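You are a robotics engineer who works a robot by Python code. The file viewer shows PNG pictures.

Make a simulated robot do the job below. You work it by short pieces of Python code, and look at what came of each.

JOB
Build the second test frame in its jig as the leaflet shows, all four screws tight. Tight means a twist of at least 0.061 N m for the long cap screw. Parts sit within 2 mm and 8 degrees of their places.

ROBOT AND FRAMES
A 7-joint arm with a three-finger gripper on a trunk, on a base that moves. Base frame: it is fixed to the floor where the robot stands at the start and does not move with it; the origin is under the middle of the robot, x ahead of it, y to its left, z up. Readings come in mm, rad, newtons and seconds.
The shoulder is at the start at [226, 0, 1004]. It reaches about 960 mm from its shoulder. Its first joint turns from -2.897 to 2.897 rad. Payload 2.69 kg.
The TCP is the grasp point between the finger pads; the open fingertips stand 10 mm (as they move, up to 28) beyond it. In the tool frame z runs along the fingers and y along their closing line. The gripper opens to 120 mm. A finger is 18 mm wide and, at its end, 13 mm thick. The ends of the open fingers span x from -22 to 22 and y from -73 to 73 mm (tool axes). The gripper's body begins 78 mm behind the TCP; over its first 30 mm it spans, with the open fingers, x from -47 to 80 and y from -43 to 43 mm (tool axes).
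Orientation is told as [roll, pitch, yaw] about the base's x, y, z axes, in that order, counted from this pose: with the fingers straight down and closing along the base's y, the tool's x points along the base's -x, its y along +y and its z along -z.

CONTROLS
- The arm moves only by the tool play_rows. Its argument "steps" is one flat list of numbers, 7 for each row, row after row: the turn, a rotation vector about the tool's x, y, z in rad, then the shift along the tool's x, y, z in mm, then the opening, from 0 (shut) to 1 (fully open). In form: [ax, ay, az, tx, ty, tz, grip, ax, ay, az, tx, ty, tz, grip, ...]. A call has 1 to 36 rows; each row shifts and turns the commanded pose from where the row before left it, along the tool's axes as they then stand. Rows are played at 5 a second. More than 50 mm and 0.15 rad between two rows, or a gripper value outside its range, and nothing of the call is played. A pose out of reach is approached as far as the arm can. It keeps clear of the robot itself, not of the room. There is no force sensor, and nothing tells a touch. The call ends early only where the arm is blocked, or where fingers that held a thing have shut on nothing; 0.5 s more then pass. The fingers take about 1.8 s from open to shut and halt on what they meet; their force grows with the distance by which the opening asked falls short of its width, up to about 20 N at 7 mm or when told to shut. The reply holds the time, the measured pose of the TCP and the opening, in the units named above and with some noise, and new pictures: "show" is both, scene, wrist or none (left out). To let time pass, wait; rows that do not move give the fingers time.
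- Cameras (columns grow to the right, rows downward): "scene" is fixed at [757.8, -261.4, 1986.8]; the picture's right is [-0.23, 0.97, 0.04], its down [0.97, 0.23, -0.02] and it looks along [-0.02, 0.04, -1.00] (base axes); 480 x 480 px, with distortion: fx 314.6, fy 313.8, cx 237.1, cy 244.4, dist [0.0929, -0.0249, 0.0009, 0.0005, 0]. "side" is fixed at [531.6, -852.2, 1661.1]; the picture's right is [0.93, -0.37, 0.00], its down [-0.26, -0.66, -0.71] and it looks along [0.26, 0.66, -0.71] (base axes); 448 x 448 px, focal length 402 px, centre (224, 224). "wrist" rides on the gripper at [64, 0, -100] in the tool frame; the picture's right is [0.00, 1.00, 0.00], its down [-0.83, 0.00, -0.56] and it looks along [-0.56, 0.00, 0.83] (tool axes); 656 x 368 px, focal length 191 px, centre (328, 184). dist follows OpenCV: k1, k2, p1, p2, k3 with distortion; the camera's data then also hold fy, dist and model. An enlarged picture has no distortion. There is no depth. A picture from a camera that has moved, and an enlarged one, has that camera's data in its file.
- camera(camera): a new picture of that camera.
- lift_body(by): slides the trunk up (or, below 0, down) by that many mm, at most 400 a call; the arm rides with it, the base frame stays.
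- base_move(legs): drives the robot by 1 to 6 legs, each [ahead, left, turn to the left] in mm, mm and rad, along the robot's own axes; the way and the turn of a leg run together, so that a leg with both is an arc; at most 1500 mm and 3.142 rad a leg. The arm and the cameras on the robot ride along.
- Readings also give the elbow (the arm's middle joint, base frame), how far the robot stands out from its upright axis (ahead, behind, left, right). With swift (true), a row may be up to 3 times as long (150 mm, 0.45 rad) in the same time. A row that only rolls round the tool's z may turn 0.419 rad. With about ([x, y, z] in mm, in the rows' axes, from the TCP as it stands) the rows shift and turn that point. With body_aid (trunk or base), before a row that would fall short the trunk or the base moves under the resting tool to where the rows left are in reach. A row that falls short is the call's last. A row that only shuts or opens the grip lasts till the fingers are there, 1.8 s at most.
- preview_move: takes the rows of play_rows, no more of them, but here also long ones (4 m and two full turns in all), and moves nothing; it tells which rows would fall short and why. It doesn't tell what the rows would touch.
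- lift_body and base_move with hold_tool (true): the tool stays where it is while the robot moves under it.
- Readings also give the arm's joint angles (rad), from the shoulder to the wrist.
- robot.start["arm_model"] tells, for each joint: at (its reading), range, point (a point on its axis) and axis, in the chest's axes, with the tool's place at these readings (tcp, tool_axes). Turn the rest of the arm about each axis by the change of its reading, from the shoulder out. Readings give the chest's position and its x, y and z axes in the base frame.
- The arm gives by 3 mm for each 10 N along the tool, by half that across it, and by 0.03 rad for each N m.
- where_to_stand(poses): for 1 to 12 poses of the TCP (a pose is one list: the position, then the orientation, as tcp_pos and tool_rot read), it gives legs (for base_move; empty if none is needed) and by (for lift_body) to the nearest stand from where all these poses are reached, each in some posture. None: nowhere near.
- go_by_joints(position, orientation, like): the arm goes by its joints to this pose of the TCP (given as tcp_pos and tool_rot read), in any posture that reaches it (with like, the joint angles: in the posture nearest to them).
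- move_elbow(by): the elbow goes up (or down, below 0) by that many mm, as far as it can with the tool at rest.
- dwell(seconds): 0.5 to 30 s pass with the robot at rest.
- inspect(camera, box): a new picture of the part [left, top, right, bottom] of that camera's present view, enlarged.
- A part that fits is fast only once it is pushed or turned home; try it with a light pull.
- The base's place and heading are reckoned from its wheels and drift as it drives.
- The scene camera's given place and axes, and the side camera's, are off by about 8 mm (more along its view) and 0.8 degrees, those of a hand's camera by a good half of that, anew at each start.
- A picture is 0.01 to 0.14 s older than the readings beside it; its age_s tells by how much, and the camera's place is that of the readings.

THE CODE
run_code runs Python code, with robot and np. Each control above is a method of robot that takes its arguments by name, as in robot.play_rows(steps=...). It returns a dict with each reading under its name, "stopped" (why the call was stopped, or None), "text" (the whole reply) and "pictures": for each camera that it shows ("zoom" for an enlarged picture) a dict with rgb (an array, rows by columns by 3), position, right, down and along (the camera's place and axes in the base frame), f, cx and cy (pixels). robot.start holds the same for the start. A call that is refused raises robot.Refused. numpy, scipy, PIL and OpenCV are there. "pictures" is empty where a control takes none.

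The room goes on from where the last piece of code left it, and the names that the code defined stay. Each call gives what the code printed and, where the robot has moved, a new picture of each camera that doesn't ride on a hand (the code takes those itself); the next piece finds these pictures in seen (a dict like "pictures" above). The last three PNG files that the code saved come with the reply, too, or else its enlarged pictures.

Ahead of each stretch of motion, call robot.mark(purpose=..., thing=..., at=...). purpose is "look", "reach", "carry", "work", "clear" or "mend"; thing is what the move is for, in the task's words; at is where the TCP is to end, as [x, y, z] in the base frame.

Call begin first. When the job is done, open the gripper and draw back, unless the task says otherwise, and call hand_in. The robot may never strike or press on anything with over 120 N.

Request:
begin()

```text
The code runs in /workdir/runs/start0.
t: 0.0
tcp_pos: [389.6, 309.8, 1020.3]
tool_rot: [0.0, 0.0, 0.001]
grip_width: 120.0
joint angles: [0.112, 2.007, -1.08, 2.059, -0.948, 1.749, -1.025]
elbow: [545.5, -5.4, 1173.8]
trunk travel left (down, up): [-581.0, 33.0]
robot x, y, heading: [-2.9, -0.3, -0.001]
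stands out: [625.0, 306.0, 391.0, 306.0]
chest position: [125.9, -0.4, 1004.0]
chest axes: [[1.0, 0.0, 0.0], [0.0, 1.0, 0.0], [0.0, 0.0, 1.0]]
at 0 s; pictures: scene, side
```

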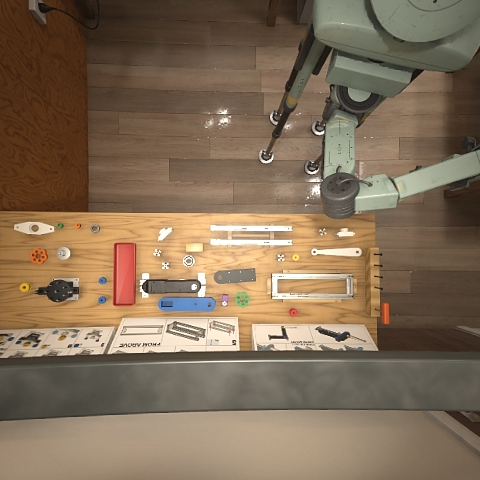

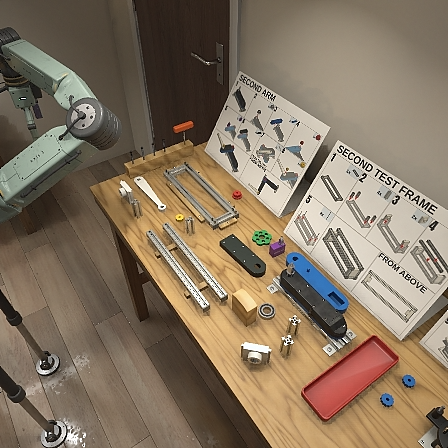

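```python
from PIL import Image
print({k:(v if k!='pictures' else list(v.keys())) for k,v in robot.start.items()})
def sv(r,name,key='zoom',scale=1):
    im=Image.fromarray(r['pictures'][key]['rgb'])
    if scale!=1: im=im.resize((int(im.width*scale),int(im.height*scale)),Image.LANCZOS)
    im.save(name); return r['pictures'][key]
r=robot.inspect(camera='side',box=[275,135,448,345]); p=sv(r,'a.png',scale=2); print({k:v for k,v in p.items() if k!='rgb'},p['rgb'].shape)
r=robot.inspect(camera='side',box=[100,110,280,290]); sv(r,'b.png',scale=2)
r=robot.inspect(camera='scene',box=[200,190,400,390]); sv(r,'c.png',scale=2)
```

```text
{'stopped': None, 'text': 't: 0.0\ntcp_pos: [389.6, 309.8, 1020.3]\ntool_rot: [0.0, 0.0, 0.001]\ngrip_width: 120.0\njoint angles: [0.112, 2.007, -1.08, 2.059, -0.948, 1.749, -1.025]\nelbow: [545.5, -5.4, 1173.8]\ntrunk travel left (down, up): [-581.0, 33.0]\nrobot x, y, heading: [-2.9, -0.3, -0.001]\nstands out: [625.0, 306.0, 391.0, 306.0]\nchest position: [125.9, -0.4, 1004.0]\nchest axes: [[1.0, 0.0, 0.0], [0.0, 1.0, 0.0], [0.0, 0.0, 1.0]]', 't': 0.0, 'tcp_pos': [389.6, 309.8, 1020.3], 'tool_rot': [0.0, 0.0, 0.001], 'grip_width': 120.0, 'joint angles': [0.112, 2.007, -1.08, 2.059, -0.948, 1.749, -1.025], 'elbow': [545.5, -5.4, 1173.8], 'trunk travel left (down, up)': [-581.0, 33.0], 'robot x, y, heading': [-2.9, -0.3, -0.001], 'stands out': [625.0, 306.0, 391.0, 306.0], 'chest position': [125.9, -0.4, 1004.0], 'chest axes': [[1.0, 0.0, 0.0], [0.0, 1.0, 0.0], [0.0, 0.0, 1.0]], 'pictures': ['scene', 'wrist', 'side'], 'arm_model': {'at': [0.1124, 2.00765, -1.08001, 2.05984, -0.94806, 1.74952, -1.02538], 'range': [[-2.86234, 2.86234], [-1.15192, 2.16421], [-2.56563, 2.56563], [0.03491, 2.56563], [-2.86234, 2.86234], [-2.00713, 2.00713], [-3.00197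, 3.00197]], 'point': [[100.0, 0.0, 100.0], [100.0, 0.0, 0.0], [197.2, -11.0, 45.7], [420.6, -4.9, 167.4], [388.2, 103.7, 208.2], [263.2, 309.7, 251.8], [263.2, 309.7, 181.8]], 'axis': [[0.0, 0.0, -1.0], [-0.1122, -0.9937, 0.0], [0.9003, -0.1017, 0.4232], [-0.4237, -0.4265, 0.7991], [-0.5105, 0.8412, 0.1783], [-0.8549, -0.5188, -0.0004], [0.0, 0.0007, -1.0]], 'slides': [False, False, False, False, False, False, False], 'tcp': [263.2, 309.8, 16.4], 'tool_axes': [[-1.0, 0.0001, 0.0], [0.0001, 1.0, 0.0007], [0.0, 0.0007, -1.0]]}}
{'position': array([ 531.6, -852.2, 1661.1]), 'right': array([ 0.9276, -0.3735,  0.    ]), 'down': array([-0.2644, -0.6568, -0.7062]), 'along': array([ 0.2638,  0.6551, -0.708 ]), 'f': 857.7, 'cx': -29.9, 'cy': 189.9, 'age_s': 0.05} (448, 448, 3)
at 0 s; pictures: a.png, b.png, c.png
```

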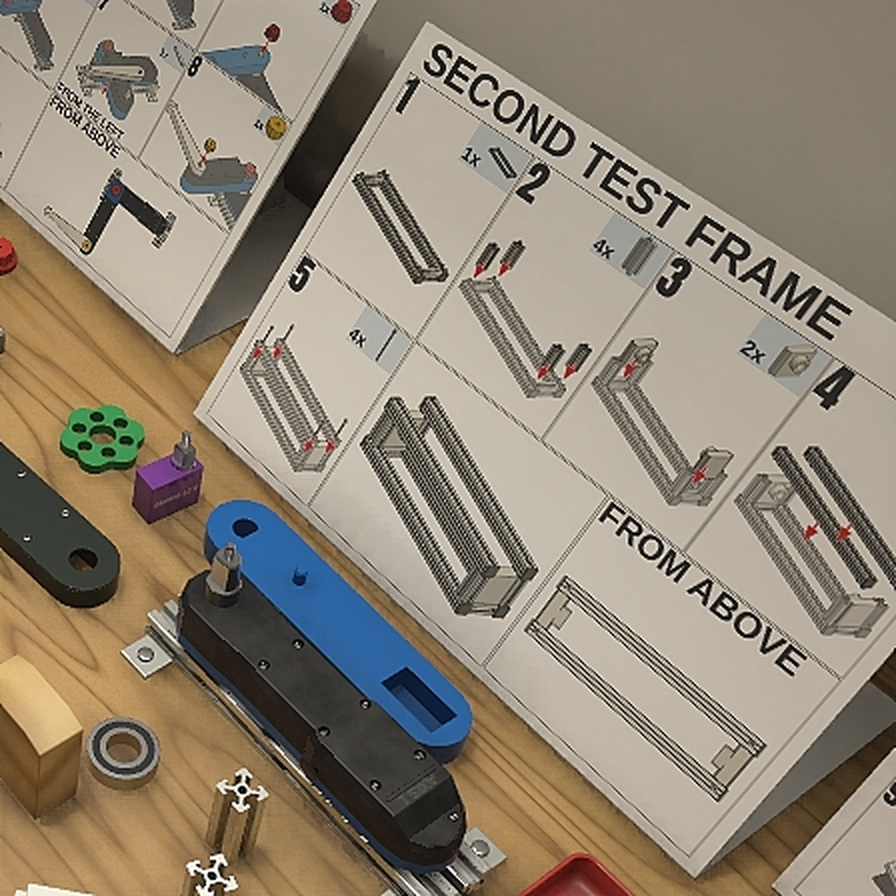

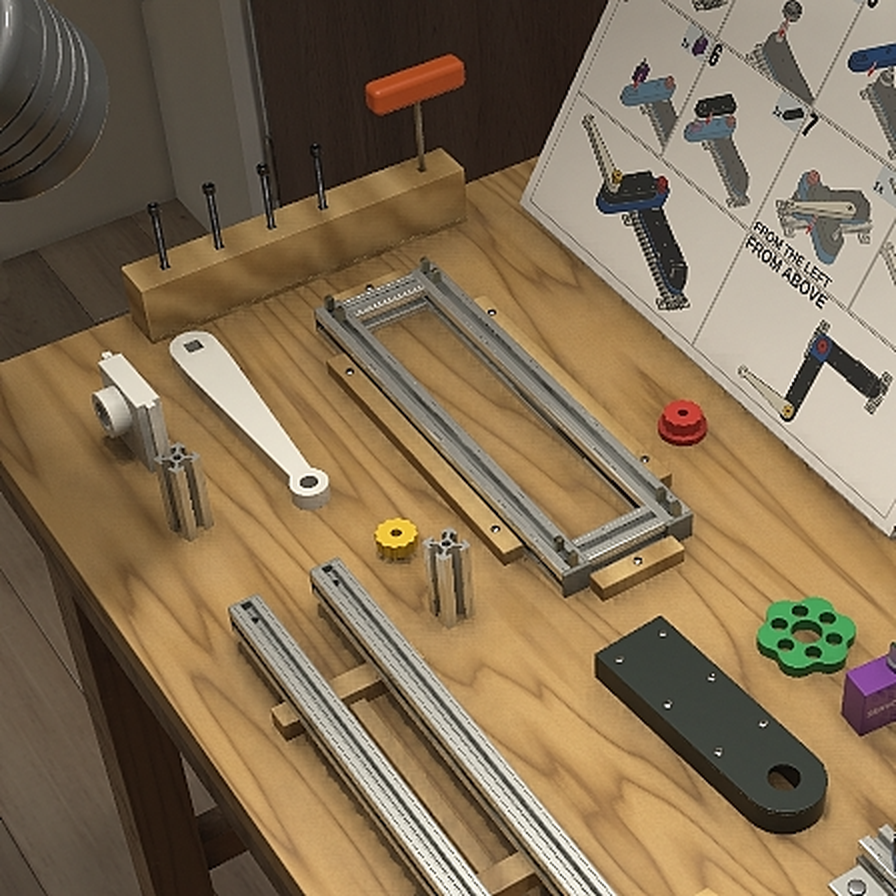

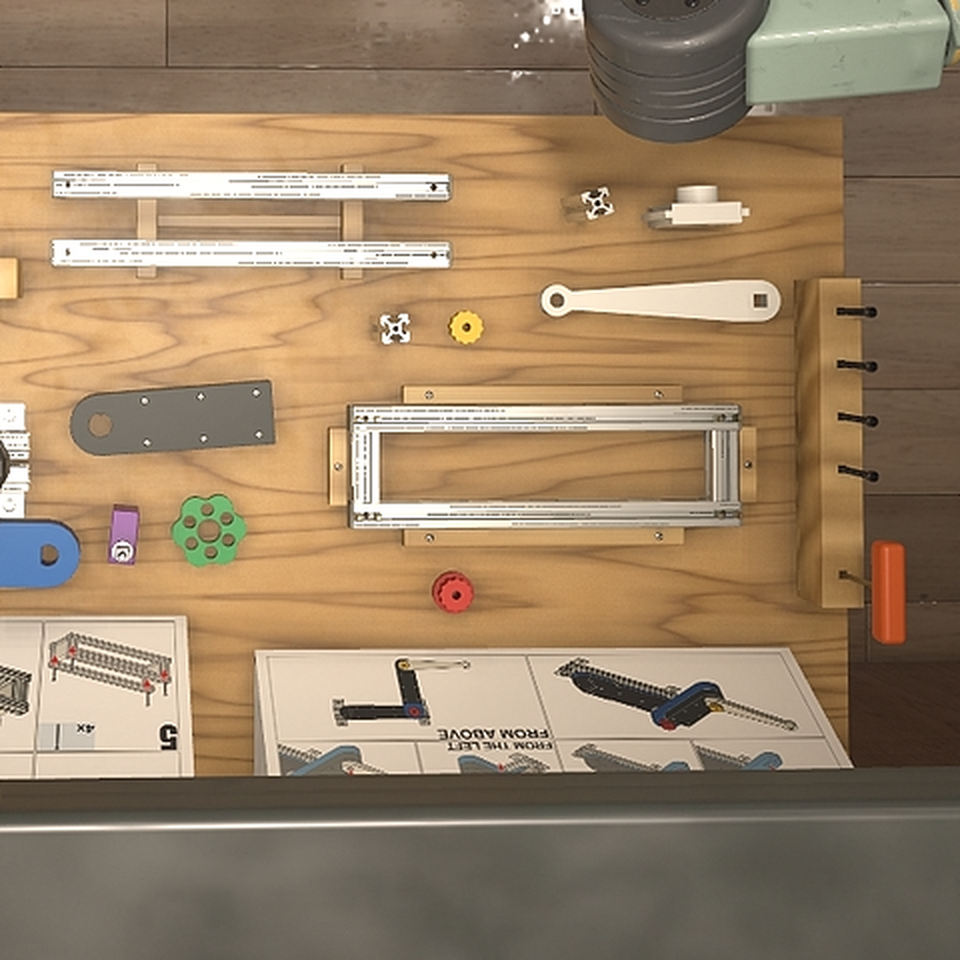

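```python
r=robot.inspect(camera='side',box=[305,160,380,235]); sv(r,'a.png',scale=2)
r=robot.inspect(camera='side',box=[370,185,448,263]); sv(r,'b.png',scale=2)
r=robot.inspect(camera='side',box=[390,225,448,290]); sv(r,'c.png',scale=2)
```

```text
at 0 s; pictures: a.png, b.png, c.png
```

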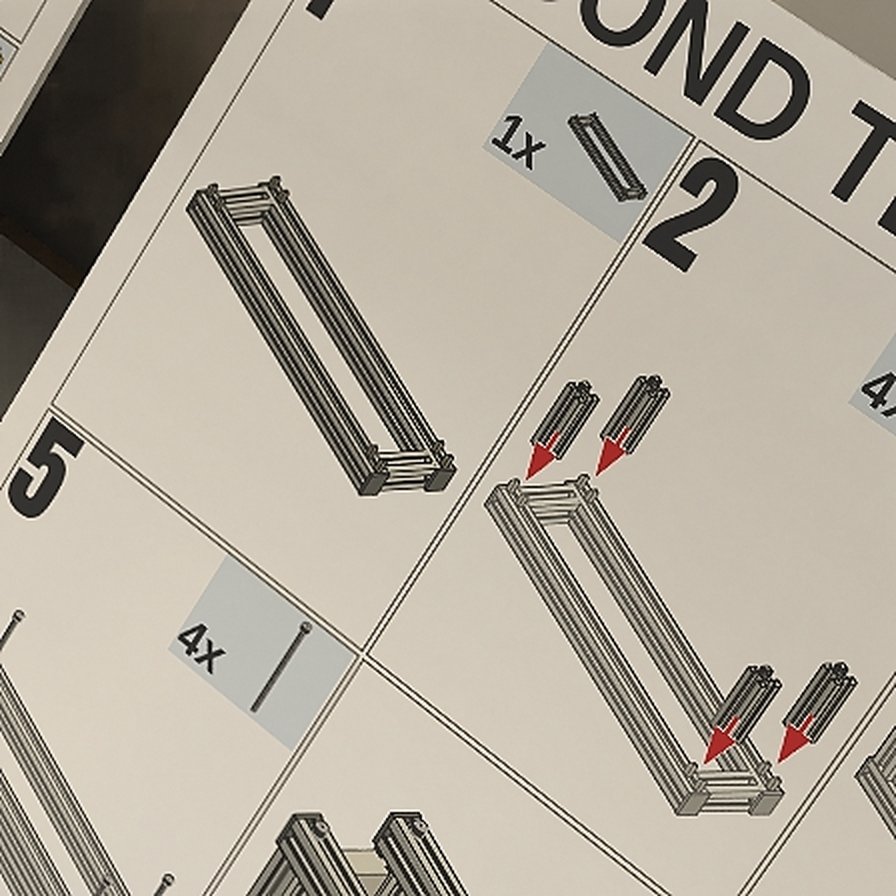

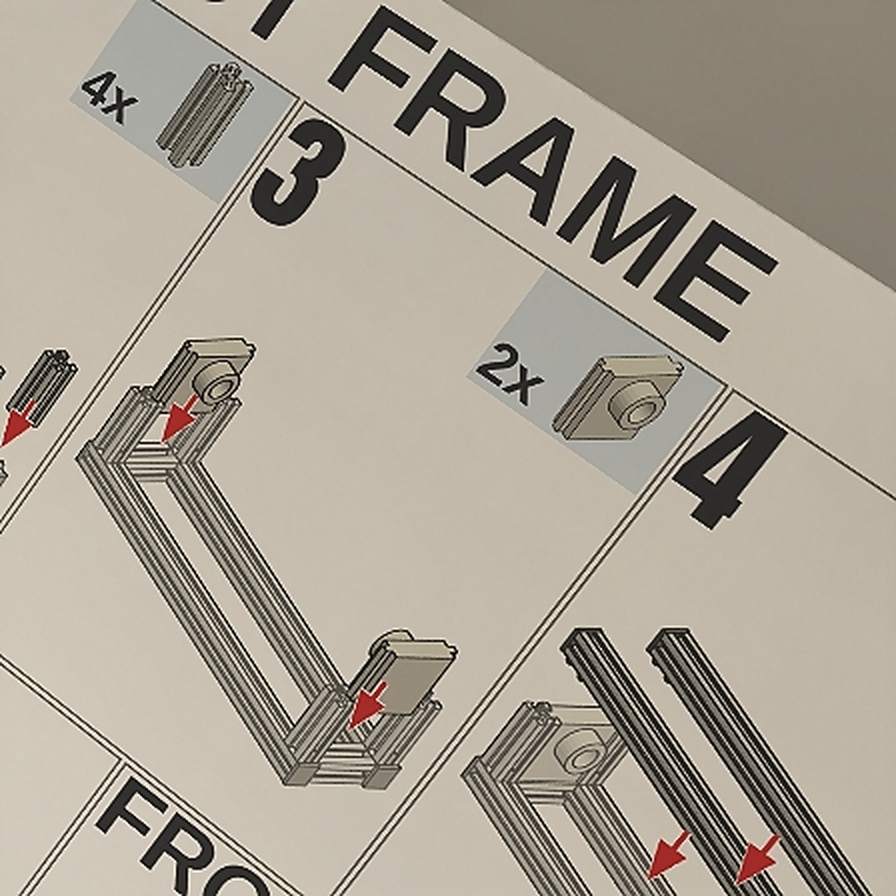

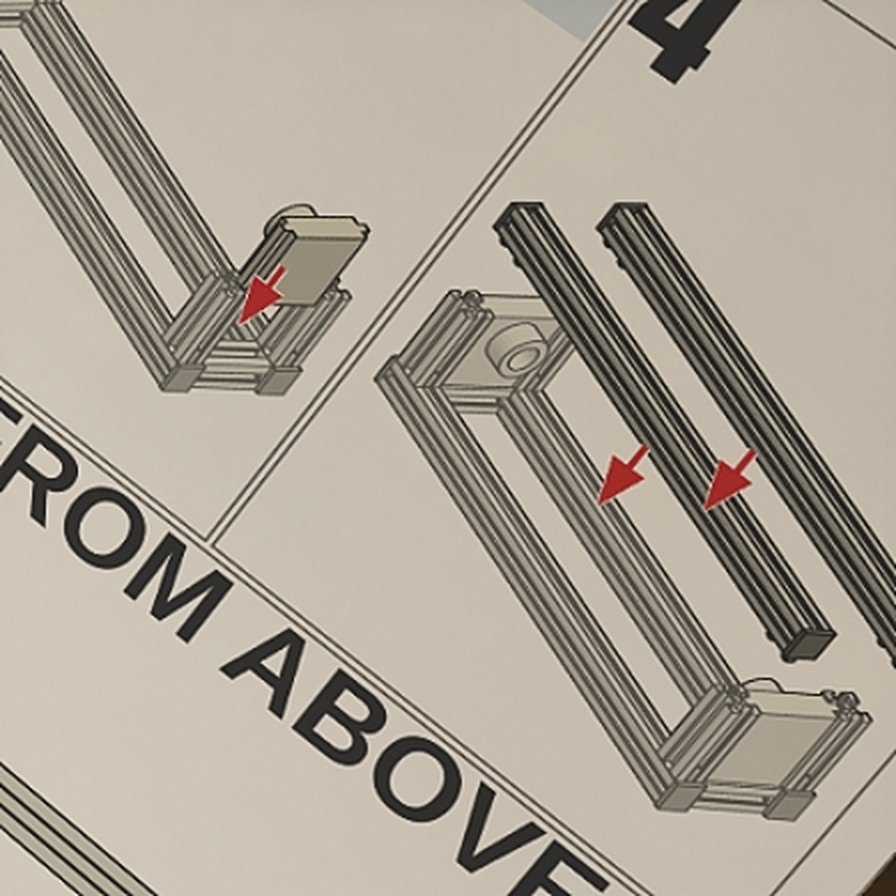

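```python
r=robot.inspect(camera='side',box=[283,190,343,255]); sv(r,'a.png',scale=2)
r=robot.inspect(camera='side',box=[312,222,375,285]); sv(r,'b.png',scale=2)
r=robot.inspect(camera='side',box=[355,260,425,330]); sv(r,'c.png',scale=2)
```

```text
at 0 s; pictures: a.png, b.png, c.png
```

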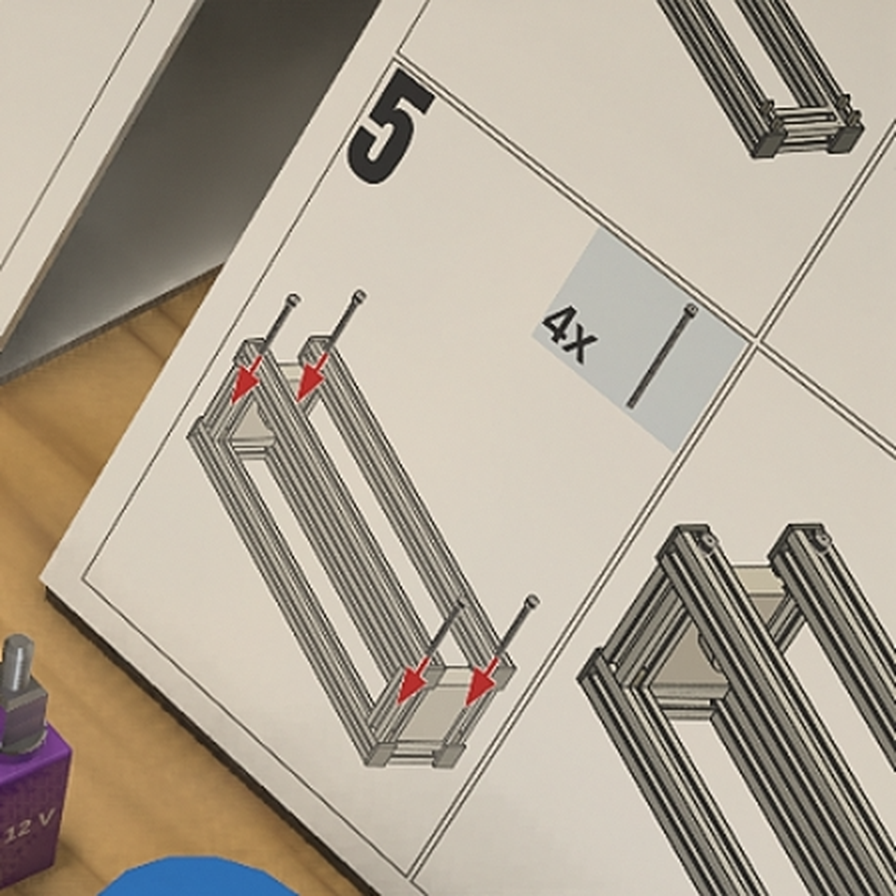

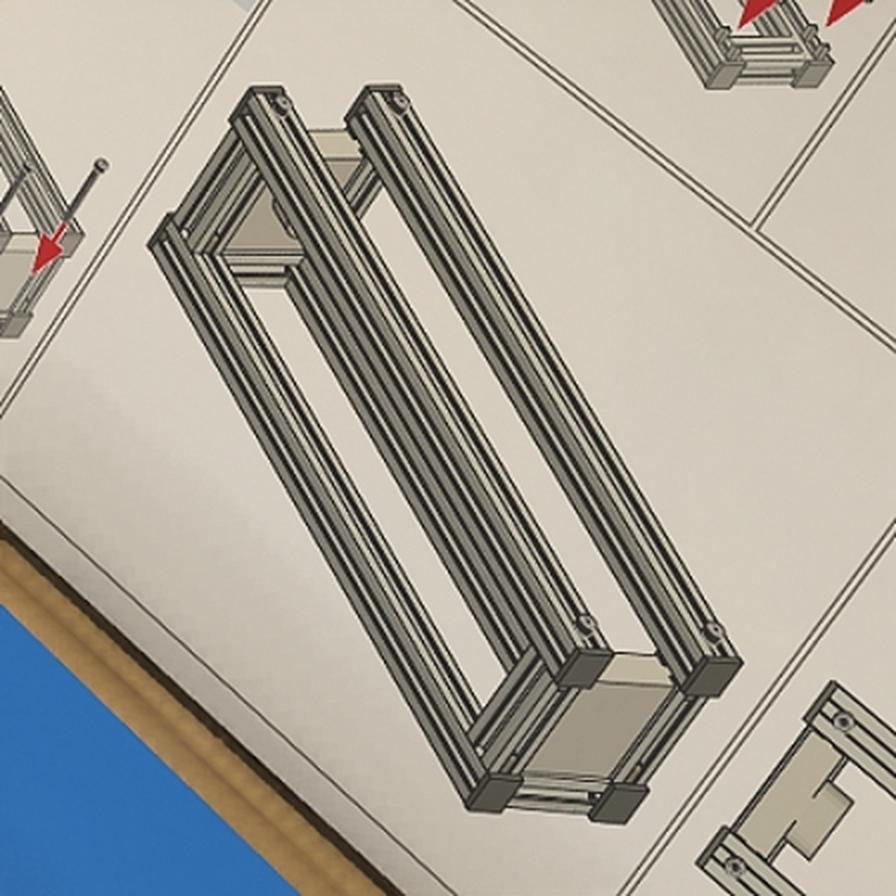

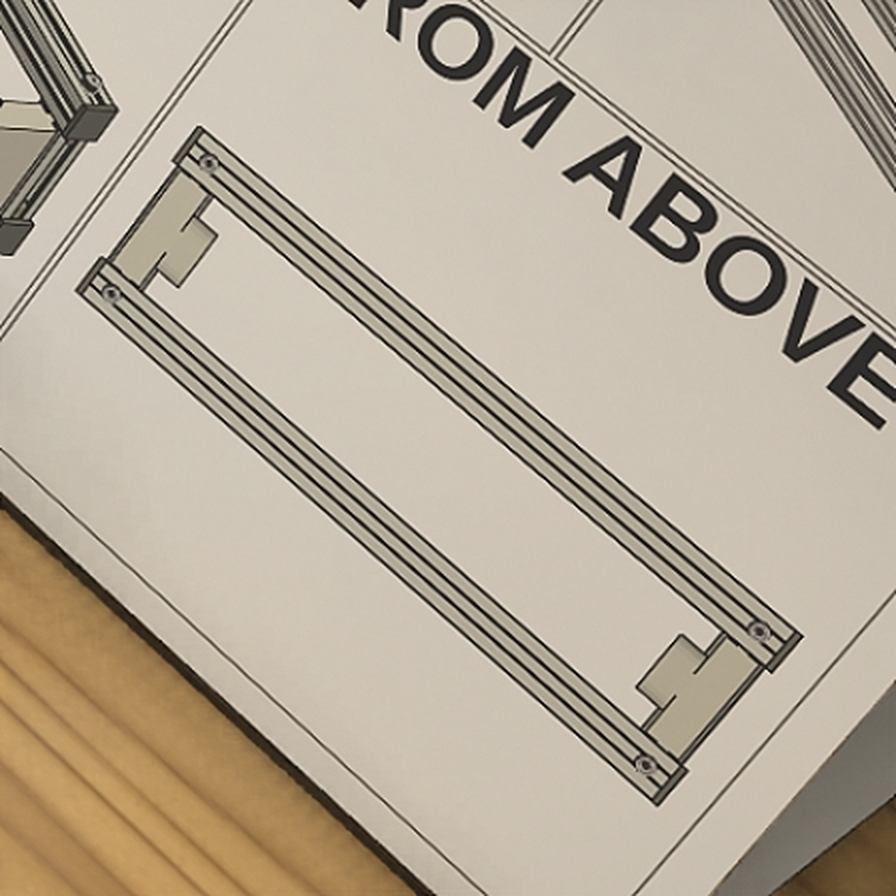

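```python
def zoom(cam,cx,cy,half,name=None,scale=2):
    r=robot.inspect(camera=cam,box=[cx-half,cy-half,cx+half,cy+half])
    if name: sv(r,name,scale=scale)
    return r['pictures']['zoom']
Z={}
Z['s_near']=zoom('side',225,215,22,'a.png')
Z['s_far']=zoom('side',178,172,22,'b.png')
Z['s_rack']=zoom('side',160,155,38,'c.png')
for k,p in Z.items(): print(k,{k:v for k,v in p.items() if k!='rgb'},p['rgb'].shape)
```

```text
s_near {'position': array([ 531.6, -852.2, 1661.1]), 'right': array([ 0.9276, -0.3735,  0.    ]), 'down': array([-0.2644, -0.6568, -0.7062]), 'along': array([ 0.2638,  0.6551, -0.708 ]), 'f': 4093.3, 'cx': 213.8, 'cy': 315.6, 'age_s': 0.05} (448, 448, 3)
s_far {'position': array([ 531.6, -852.2, 1661.1]), 'right': array([ 0.9276, -0.3735,  0.    ]), 'down': array([-0.2644, -0.6568, -0.7062]), 'along': array([ 0.2638,  0.6551, -0.708 ]), 'f': 4093.3, 'cx': 692.4, 'cy': 753.5, 'age_s': 0.05} (448, 448, 3)
s_rack {'position': array([ 531.6, -852.2, 1661.1]), 'right': array([ 0.9276, -0.3735,  0.    ]), 'down': array([-0.2644, -0.6568, -0.7062]), 'along': array([ 0.2638,  0.6551, -0.708 ]), 'f': 2369.8, 'cx': 601.3, 'cy': 630.7, 'age_s': 0.05} (448, 448, 3)
at 0 s; pictures: a.png, b.png, c.png
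```

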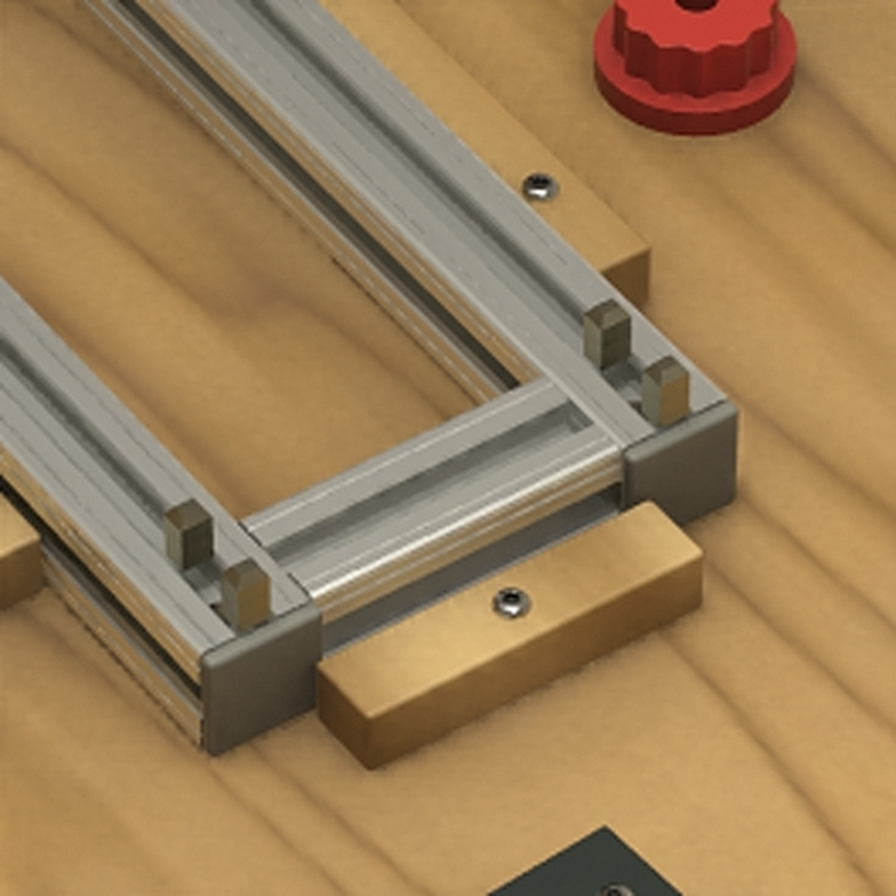

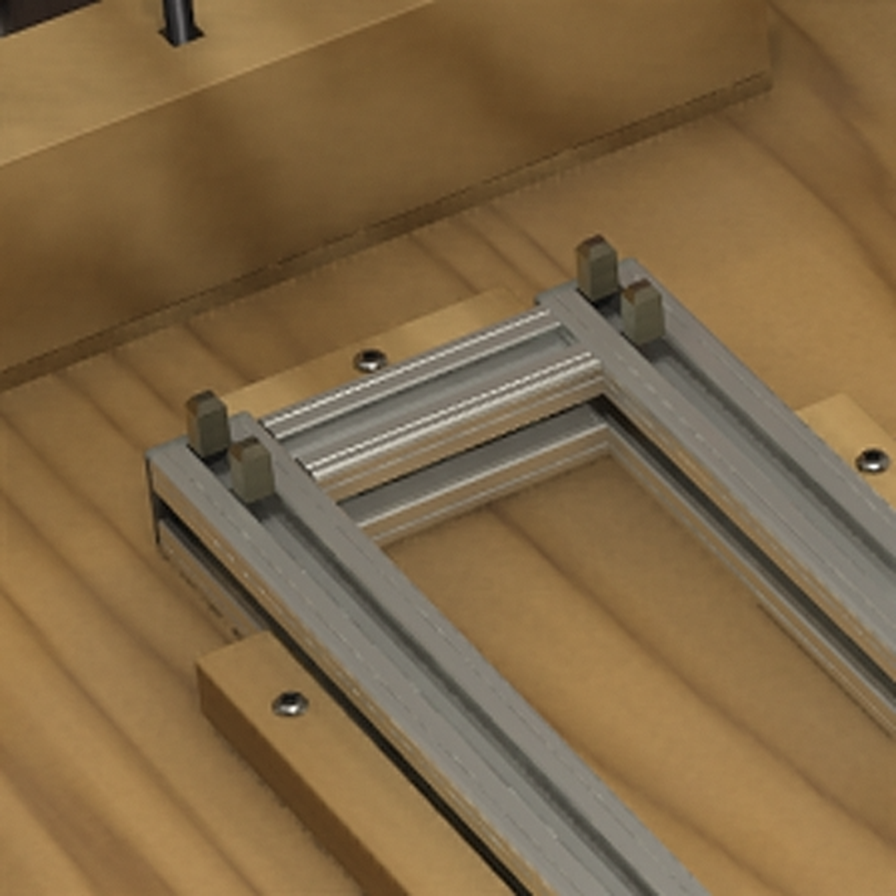

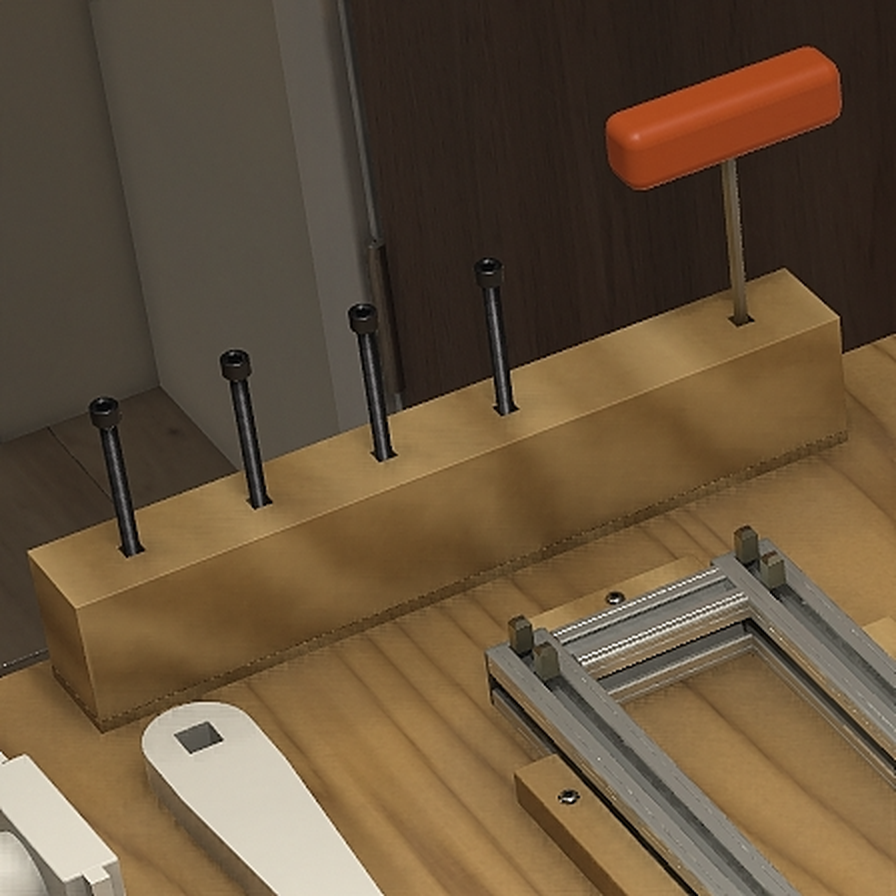

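```python
Z['t_near']=zoom('scene',283,285,22,'a.png')
Z['t_far']=zoom('scene',350,285,22,'b.png')
Z['t_parts']=zoom('scene',180,250,40,'c.png')
```

```text
at 0 s; pictures: a.png, b.png, c.png
```

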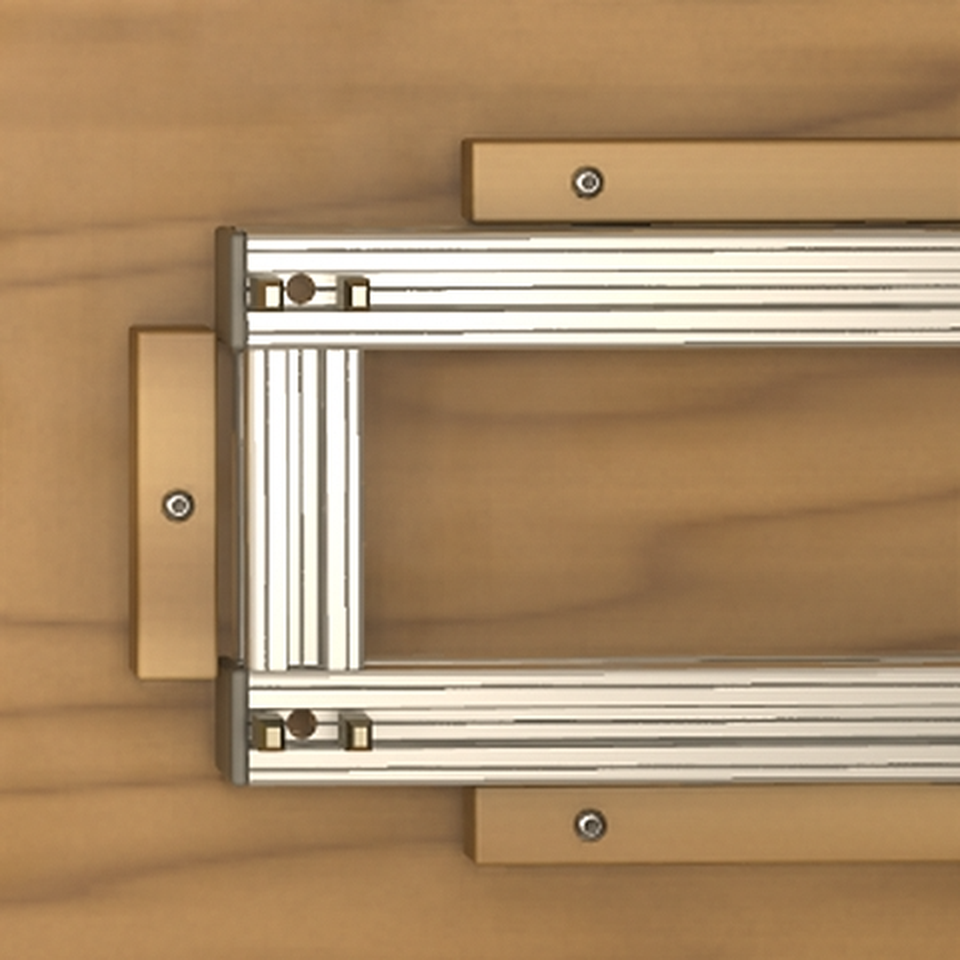

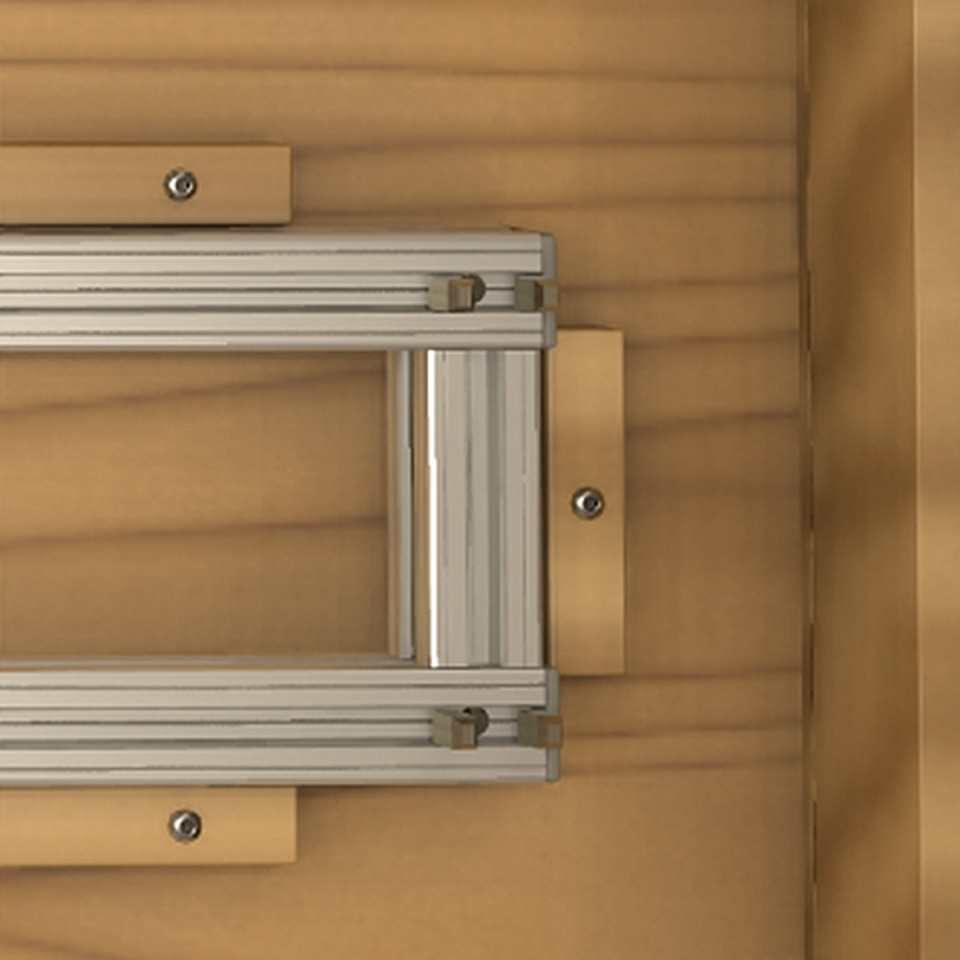

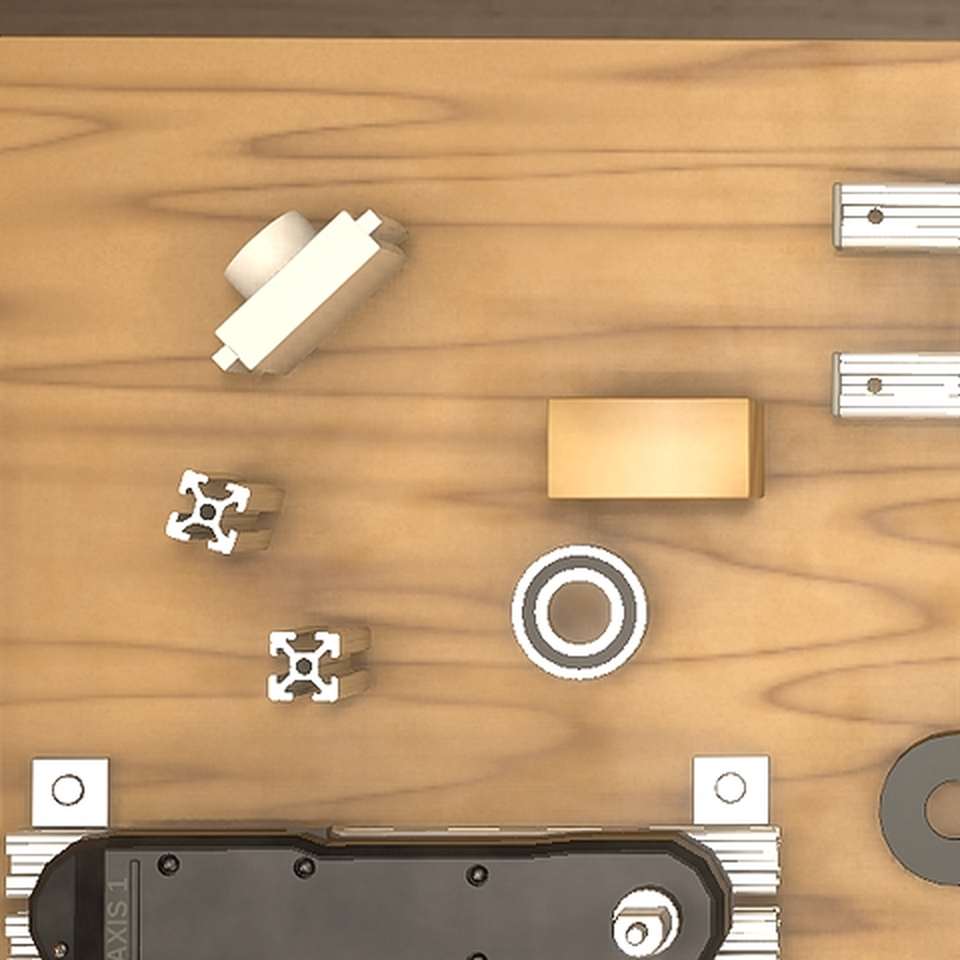

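```python
Z['s_parts']=zoom('side',272,340,38,'a.png')
Z['s_parts2']=zoom('side',140,205,30,'b.png')
r=robot.camera(camera='wrist'); p=sv(r,'c.png','wrist',2); print({k:v for k,v in p.items() if k!='rgb'}); print(r['text'])
```

```text
{'position': array([ 324.1,  309.8, 1119.1]), 'right': array([-0.0048,  1.    , -0.001 ]), 'down': array([0.8309, 0.0046, 0.5563]), 'along': array([ 0.5563,  0.0018, -0.8309]), 'f': 191.2, 'cx': 328.0, 'cy': 184.0, 'age_s': 0.043}
taken
at 0 s; pictures: a.png, b.png, c.png
```

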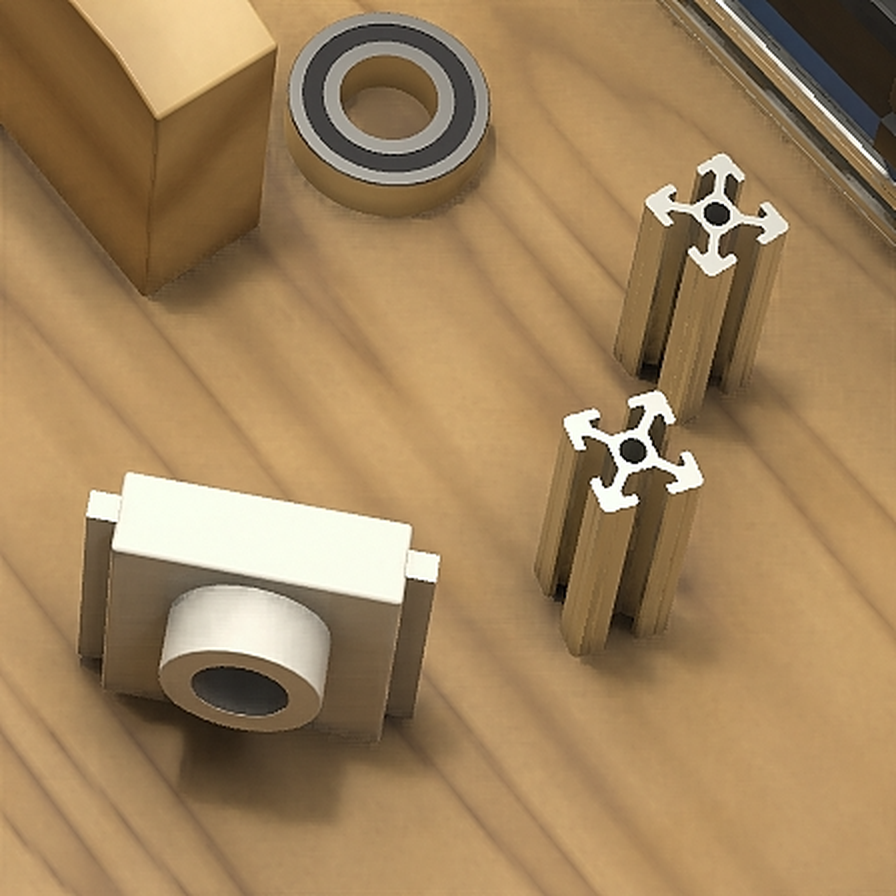

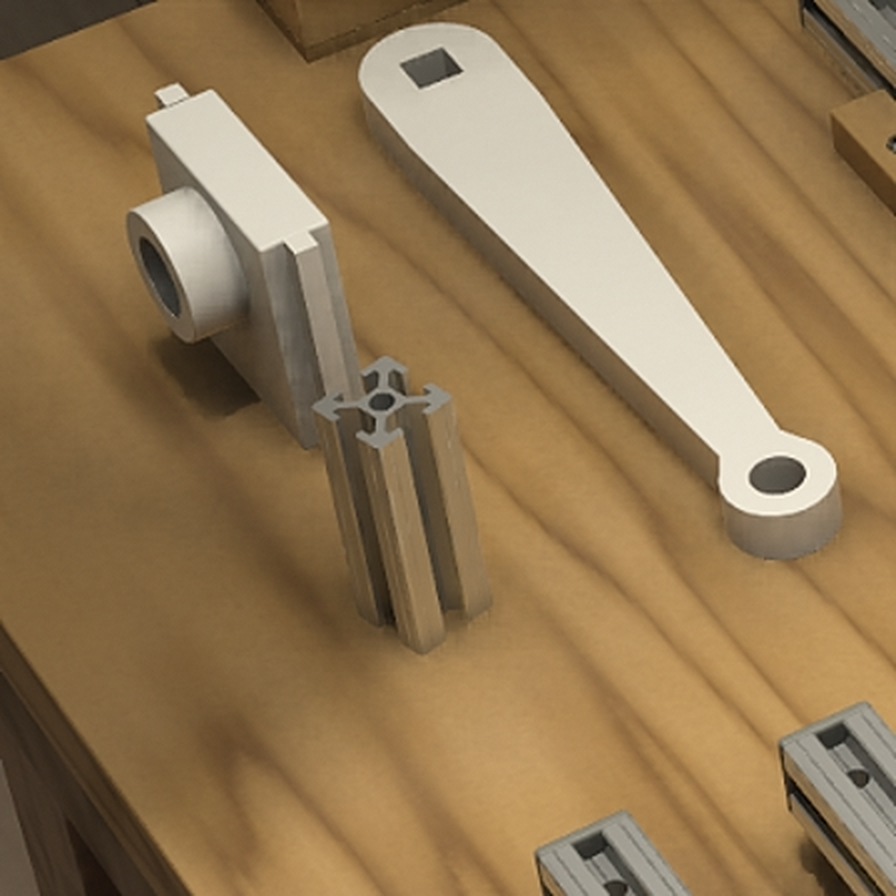

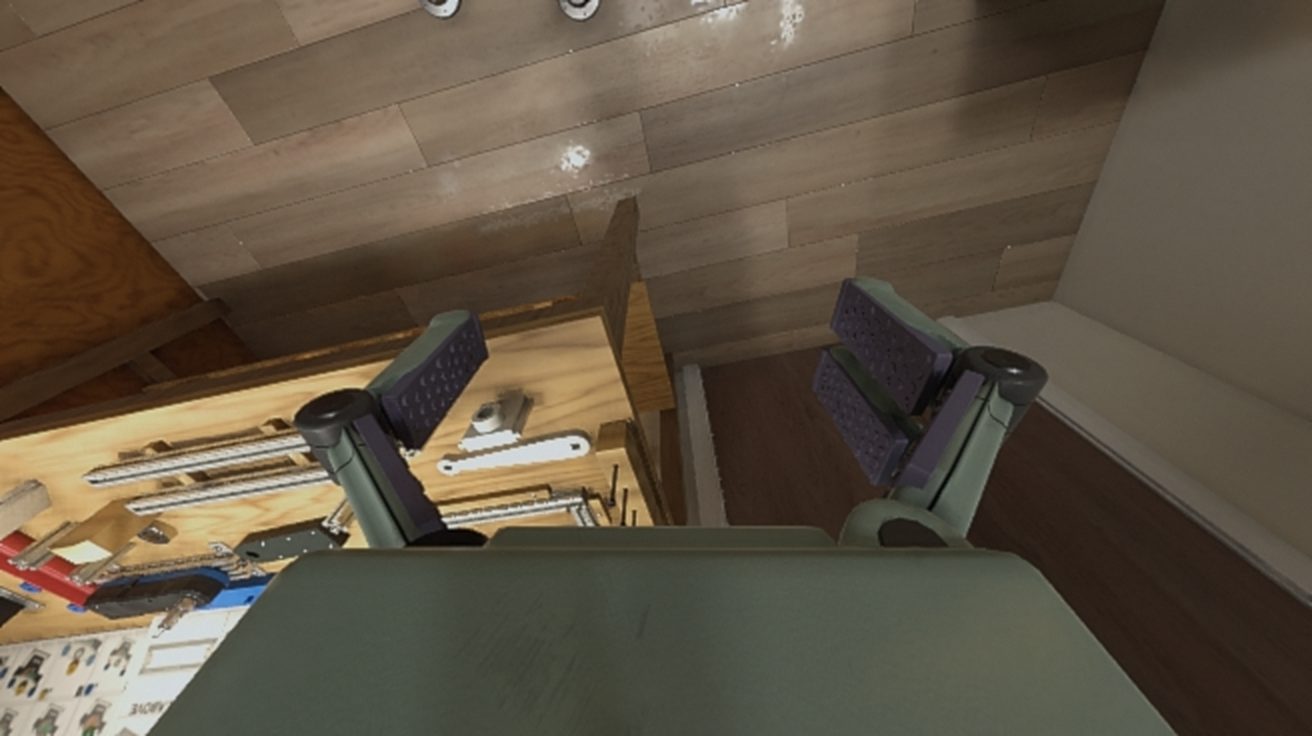

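```python
Z['s_rail']=zoom('side',205,290,25,'a.png')
Z['t_rack']=zoom('scene',375,287,42,'b.png')
Z['t_parts2']=zoom('scene',335,235,25,'c.png')
```

```text
at 0 s; pictures: a.png, b.png, c.png
```

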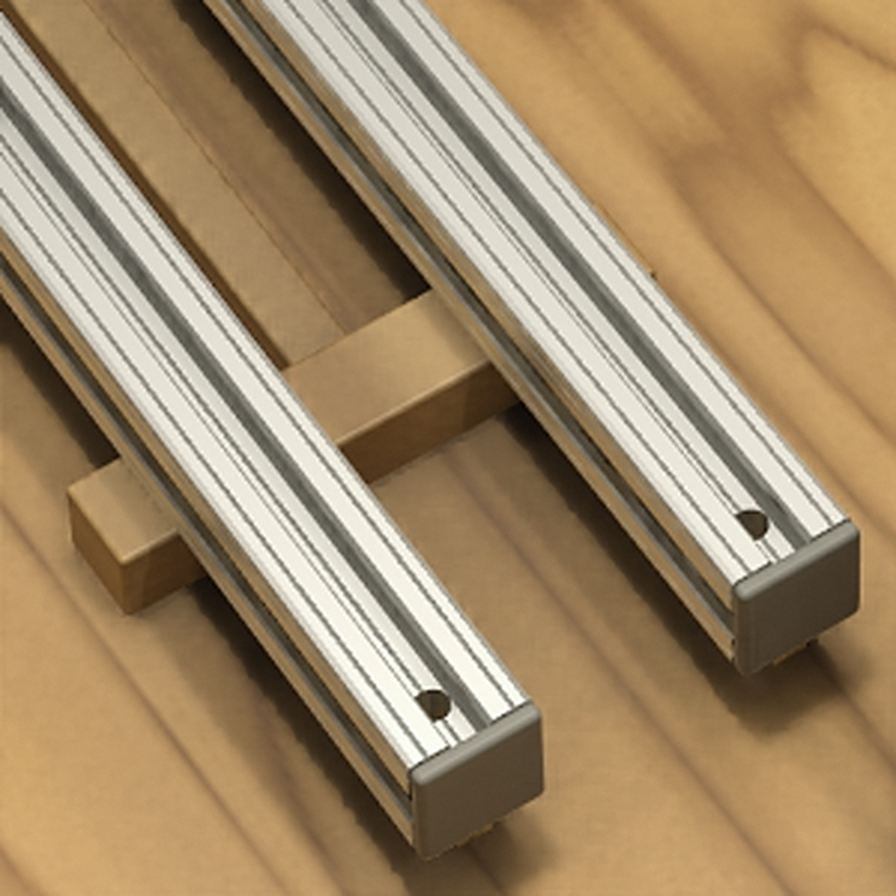

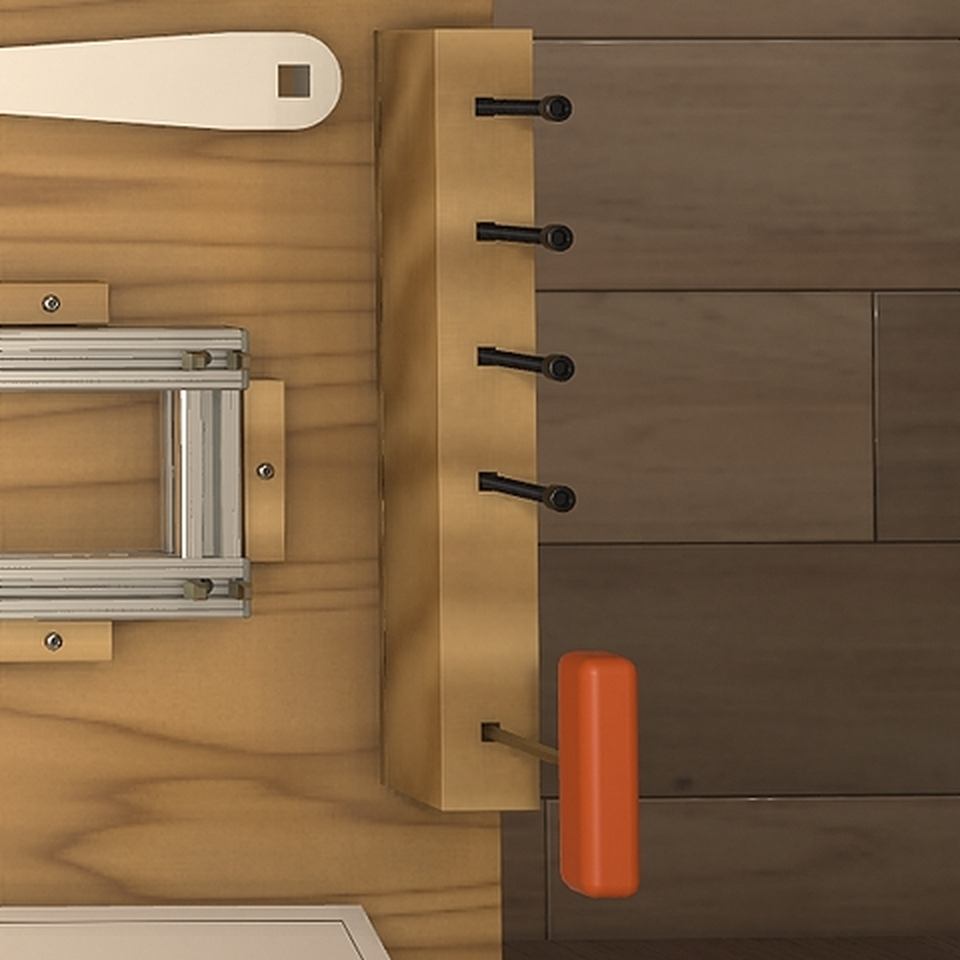

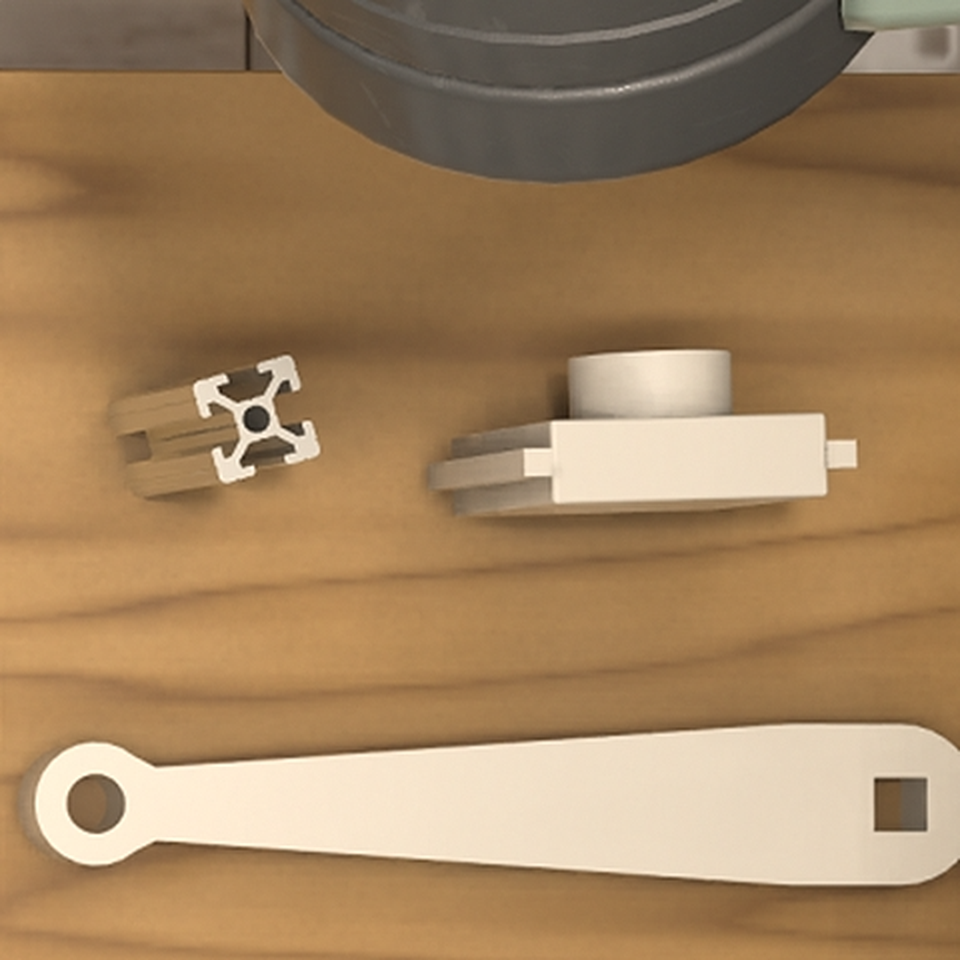

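```python
import time, cv2, pickle
from scipy.spatial.transform import Rotation as Rot
np.set_printoptions(precision=3,suppress=True,linewidth=160)
t0=time.time()
L=[]
for i in range(12):
    r=robot.camera(camera='wrist'); p=r['pictures']['wrist']
    L.append(np.r_[p['position'],p['right'],p['along']])
print(time.time()-t0, r.keys())
L=np.array(L); print(np.round(L.mean(0),5)); print(L.std(0)*[1,1,1,1e3,1e3,1e3,1e3,1e3,1e3])
def ray0(p,u,v):
    d=p['right']*(u-p['cx'])/p['f']+p['down']*(v-p['cy'])/p.get('fy',p['f'])+p['along']
    return np.array(p['position'],float),d/np.linalg.norm(d)
def tri(rays):
    A=np.zeros((3,3));b=np.zeros(3)
    for o,d in rays:
        M=np.eye(3)-np.outer(d,d);A+=M;b+=M@o
    X=np.linalg.solve(A,b)
    return X,[float(np.linalg.norm((np.eye(3)-np.outer(d,d))@(X-o))) for o,d in rays]
print({k:v for k,v in Z['t_near'].items() if k!='rgb'})
pairs={
'jigN':(('t_near',177,505),('s_near',511,601)),
'jigNB':(('t_near',590,825),('s_near',539,186)),
'jigF':(('t_far',588,503),('s_far',370,359)),
'jigFA':(('t_far',180,184),('s_far',289,703)),
'jigFB':(('t_far',185,826),('s_far',872,460)),
'post1':(('t_parts',208,512),('s_parts',633,451)),
'post2':(('t_parts',304,666),('s_parts',717,214)),
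'post4':(('t_parts2',256,418),('s_parts2',382,402)),
'scr1':(('t_rack',558,108),('s_rack',103,408)),
'scr4':(('t_rack',562,499),('s_rack',488,267)),
'hole5':(('t_rack',490,732),('s_rack',741,320)),
'railA':(('t_parts',875,216),('s_rail',432,705)),
'railB':(('t_parts',874,385),('s_rail',750,525)),
'lever':(('t_parts2',96,803),('s_parts2',777,475)),
}
for k,(a,b) in pairs.items():
    X,e=tri([ray0(Z[a[0]],a[1]/2,a[2]/2),ray0(Z[b[0]],b[1]/2,b[2]/2)]);print(k,X,np.round(e,1))
```

```text
5.021873235702515 dict_keys(['stopped', 'text', 'taken', 'pictures'])
[ 324.1    309.8   1119.1     -0.005    1.      -0.001    0.556    0.002   -0.831]
[0. 0. 0. 0. 0. 0. 0. 0. 0.]
{'position': array([ 757.8, -261.4, 1986.8]), 'right': array([-0.229,  0.973,  0.041]), 'down': array([ 0.973,  0.23 , -0.016]), 'along': array([-0.025,  0.036, -0.999]), 'f': 3439.0, 'cx': -259.5, 'cy': -202.7, 'age_s': 0.032}
jigN [856.141 -68.917 817.354] [3.7 3.7]
jigNB [893.613  12.167 818.551] [4.2 4.2]
jigF [782.92  238.591 825.451] [4.2 4.2]
jigFA [745.485 158.677 823.591] [3.6 3.6]
jigFB [852.334 183.73  823.41 ] [4.5 4.5]
post1 [ 826.    -490.696  850.998] [2.6 2.6]
post2 [ 864.432 -452.397  852.183] [3. 3.]
post4 [617.53   67.555 866.252] [2.5 2.5]
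scr1 [653.629 267.248 906.313] [3.3 3.3]
scr4 [769.425 293.994 906.953] [4.3 4.3]
hole5 [846.9   312.82  857.937] [4.9 4.9]
railA [ 692.011 -318.737  826.905] [1.9 1.9]
railB [ 742.886 -307.243  826.682] [2.2 2.2]
lever [692.54   66.792 821.453] [3. 3.]
at 0 s; pictures: none, as the robot has not moved
```

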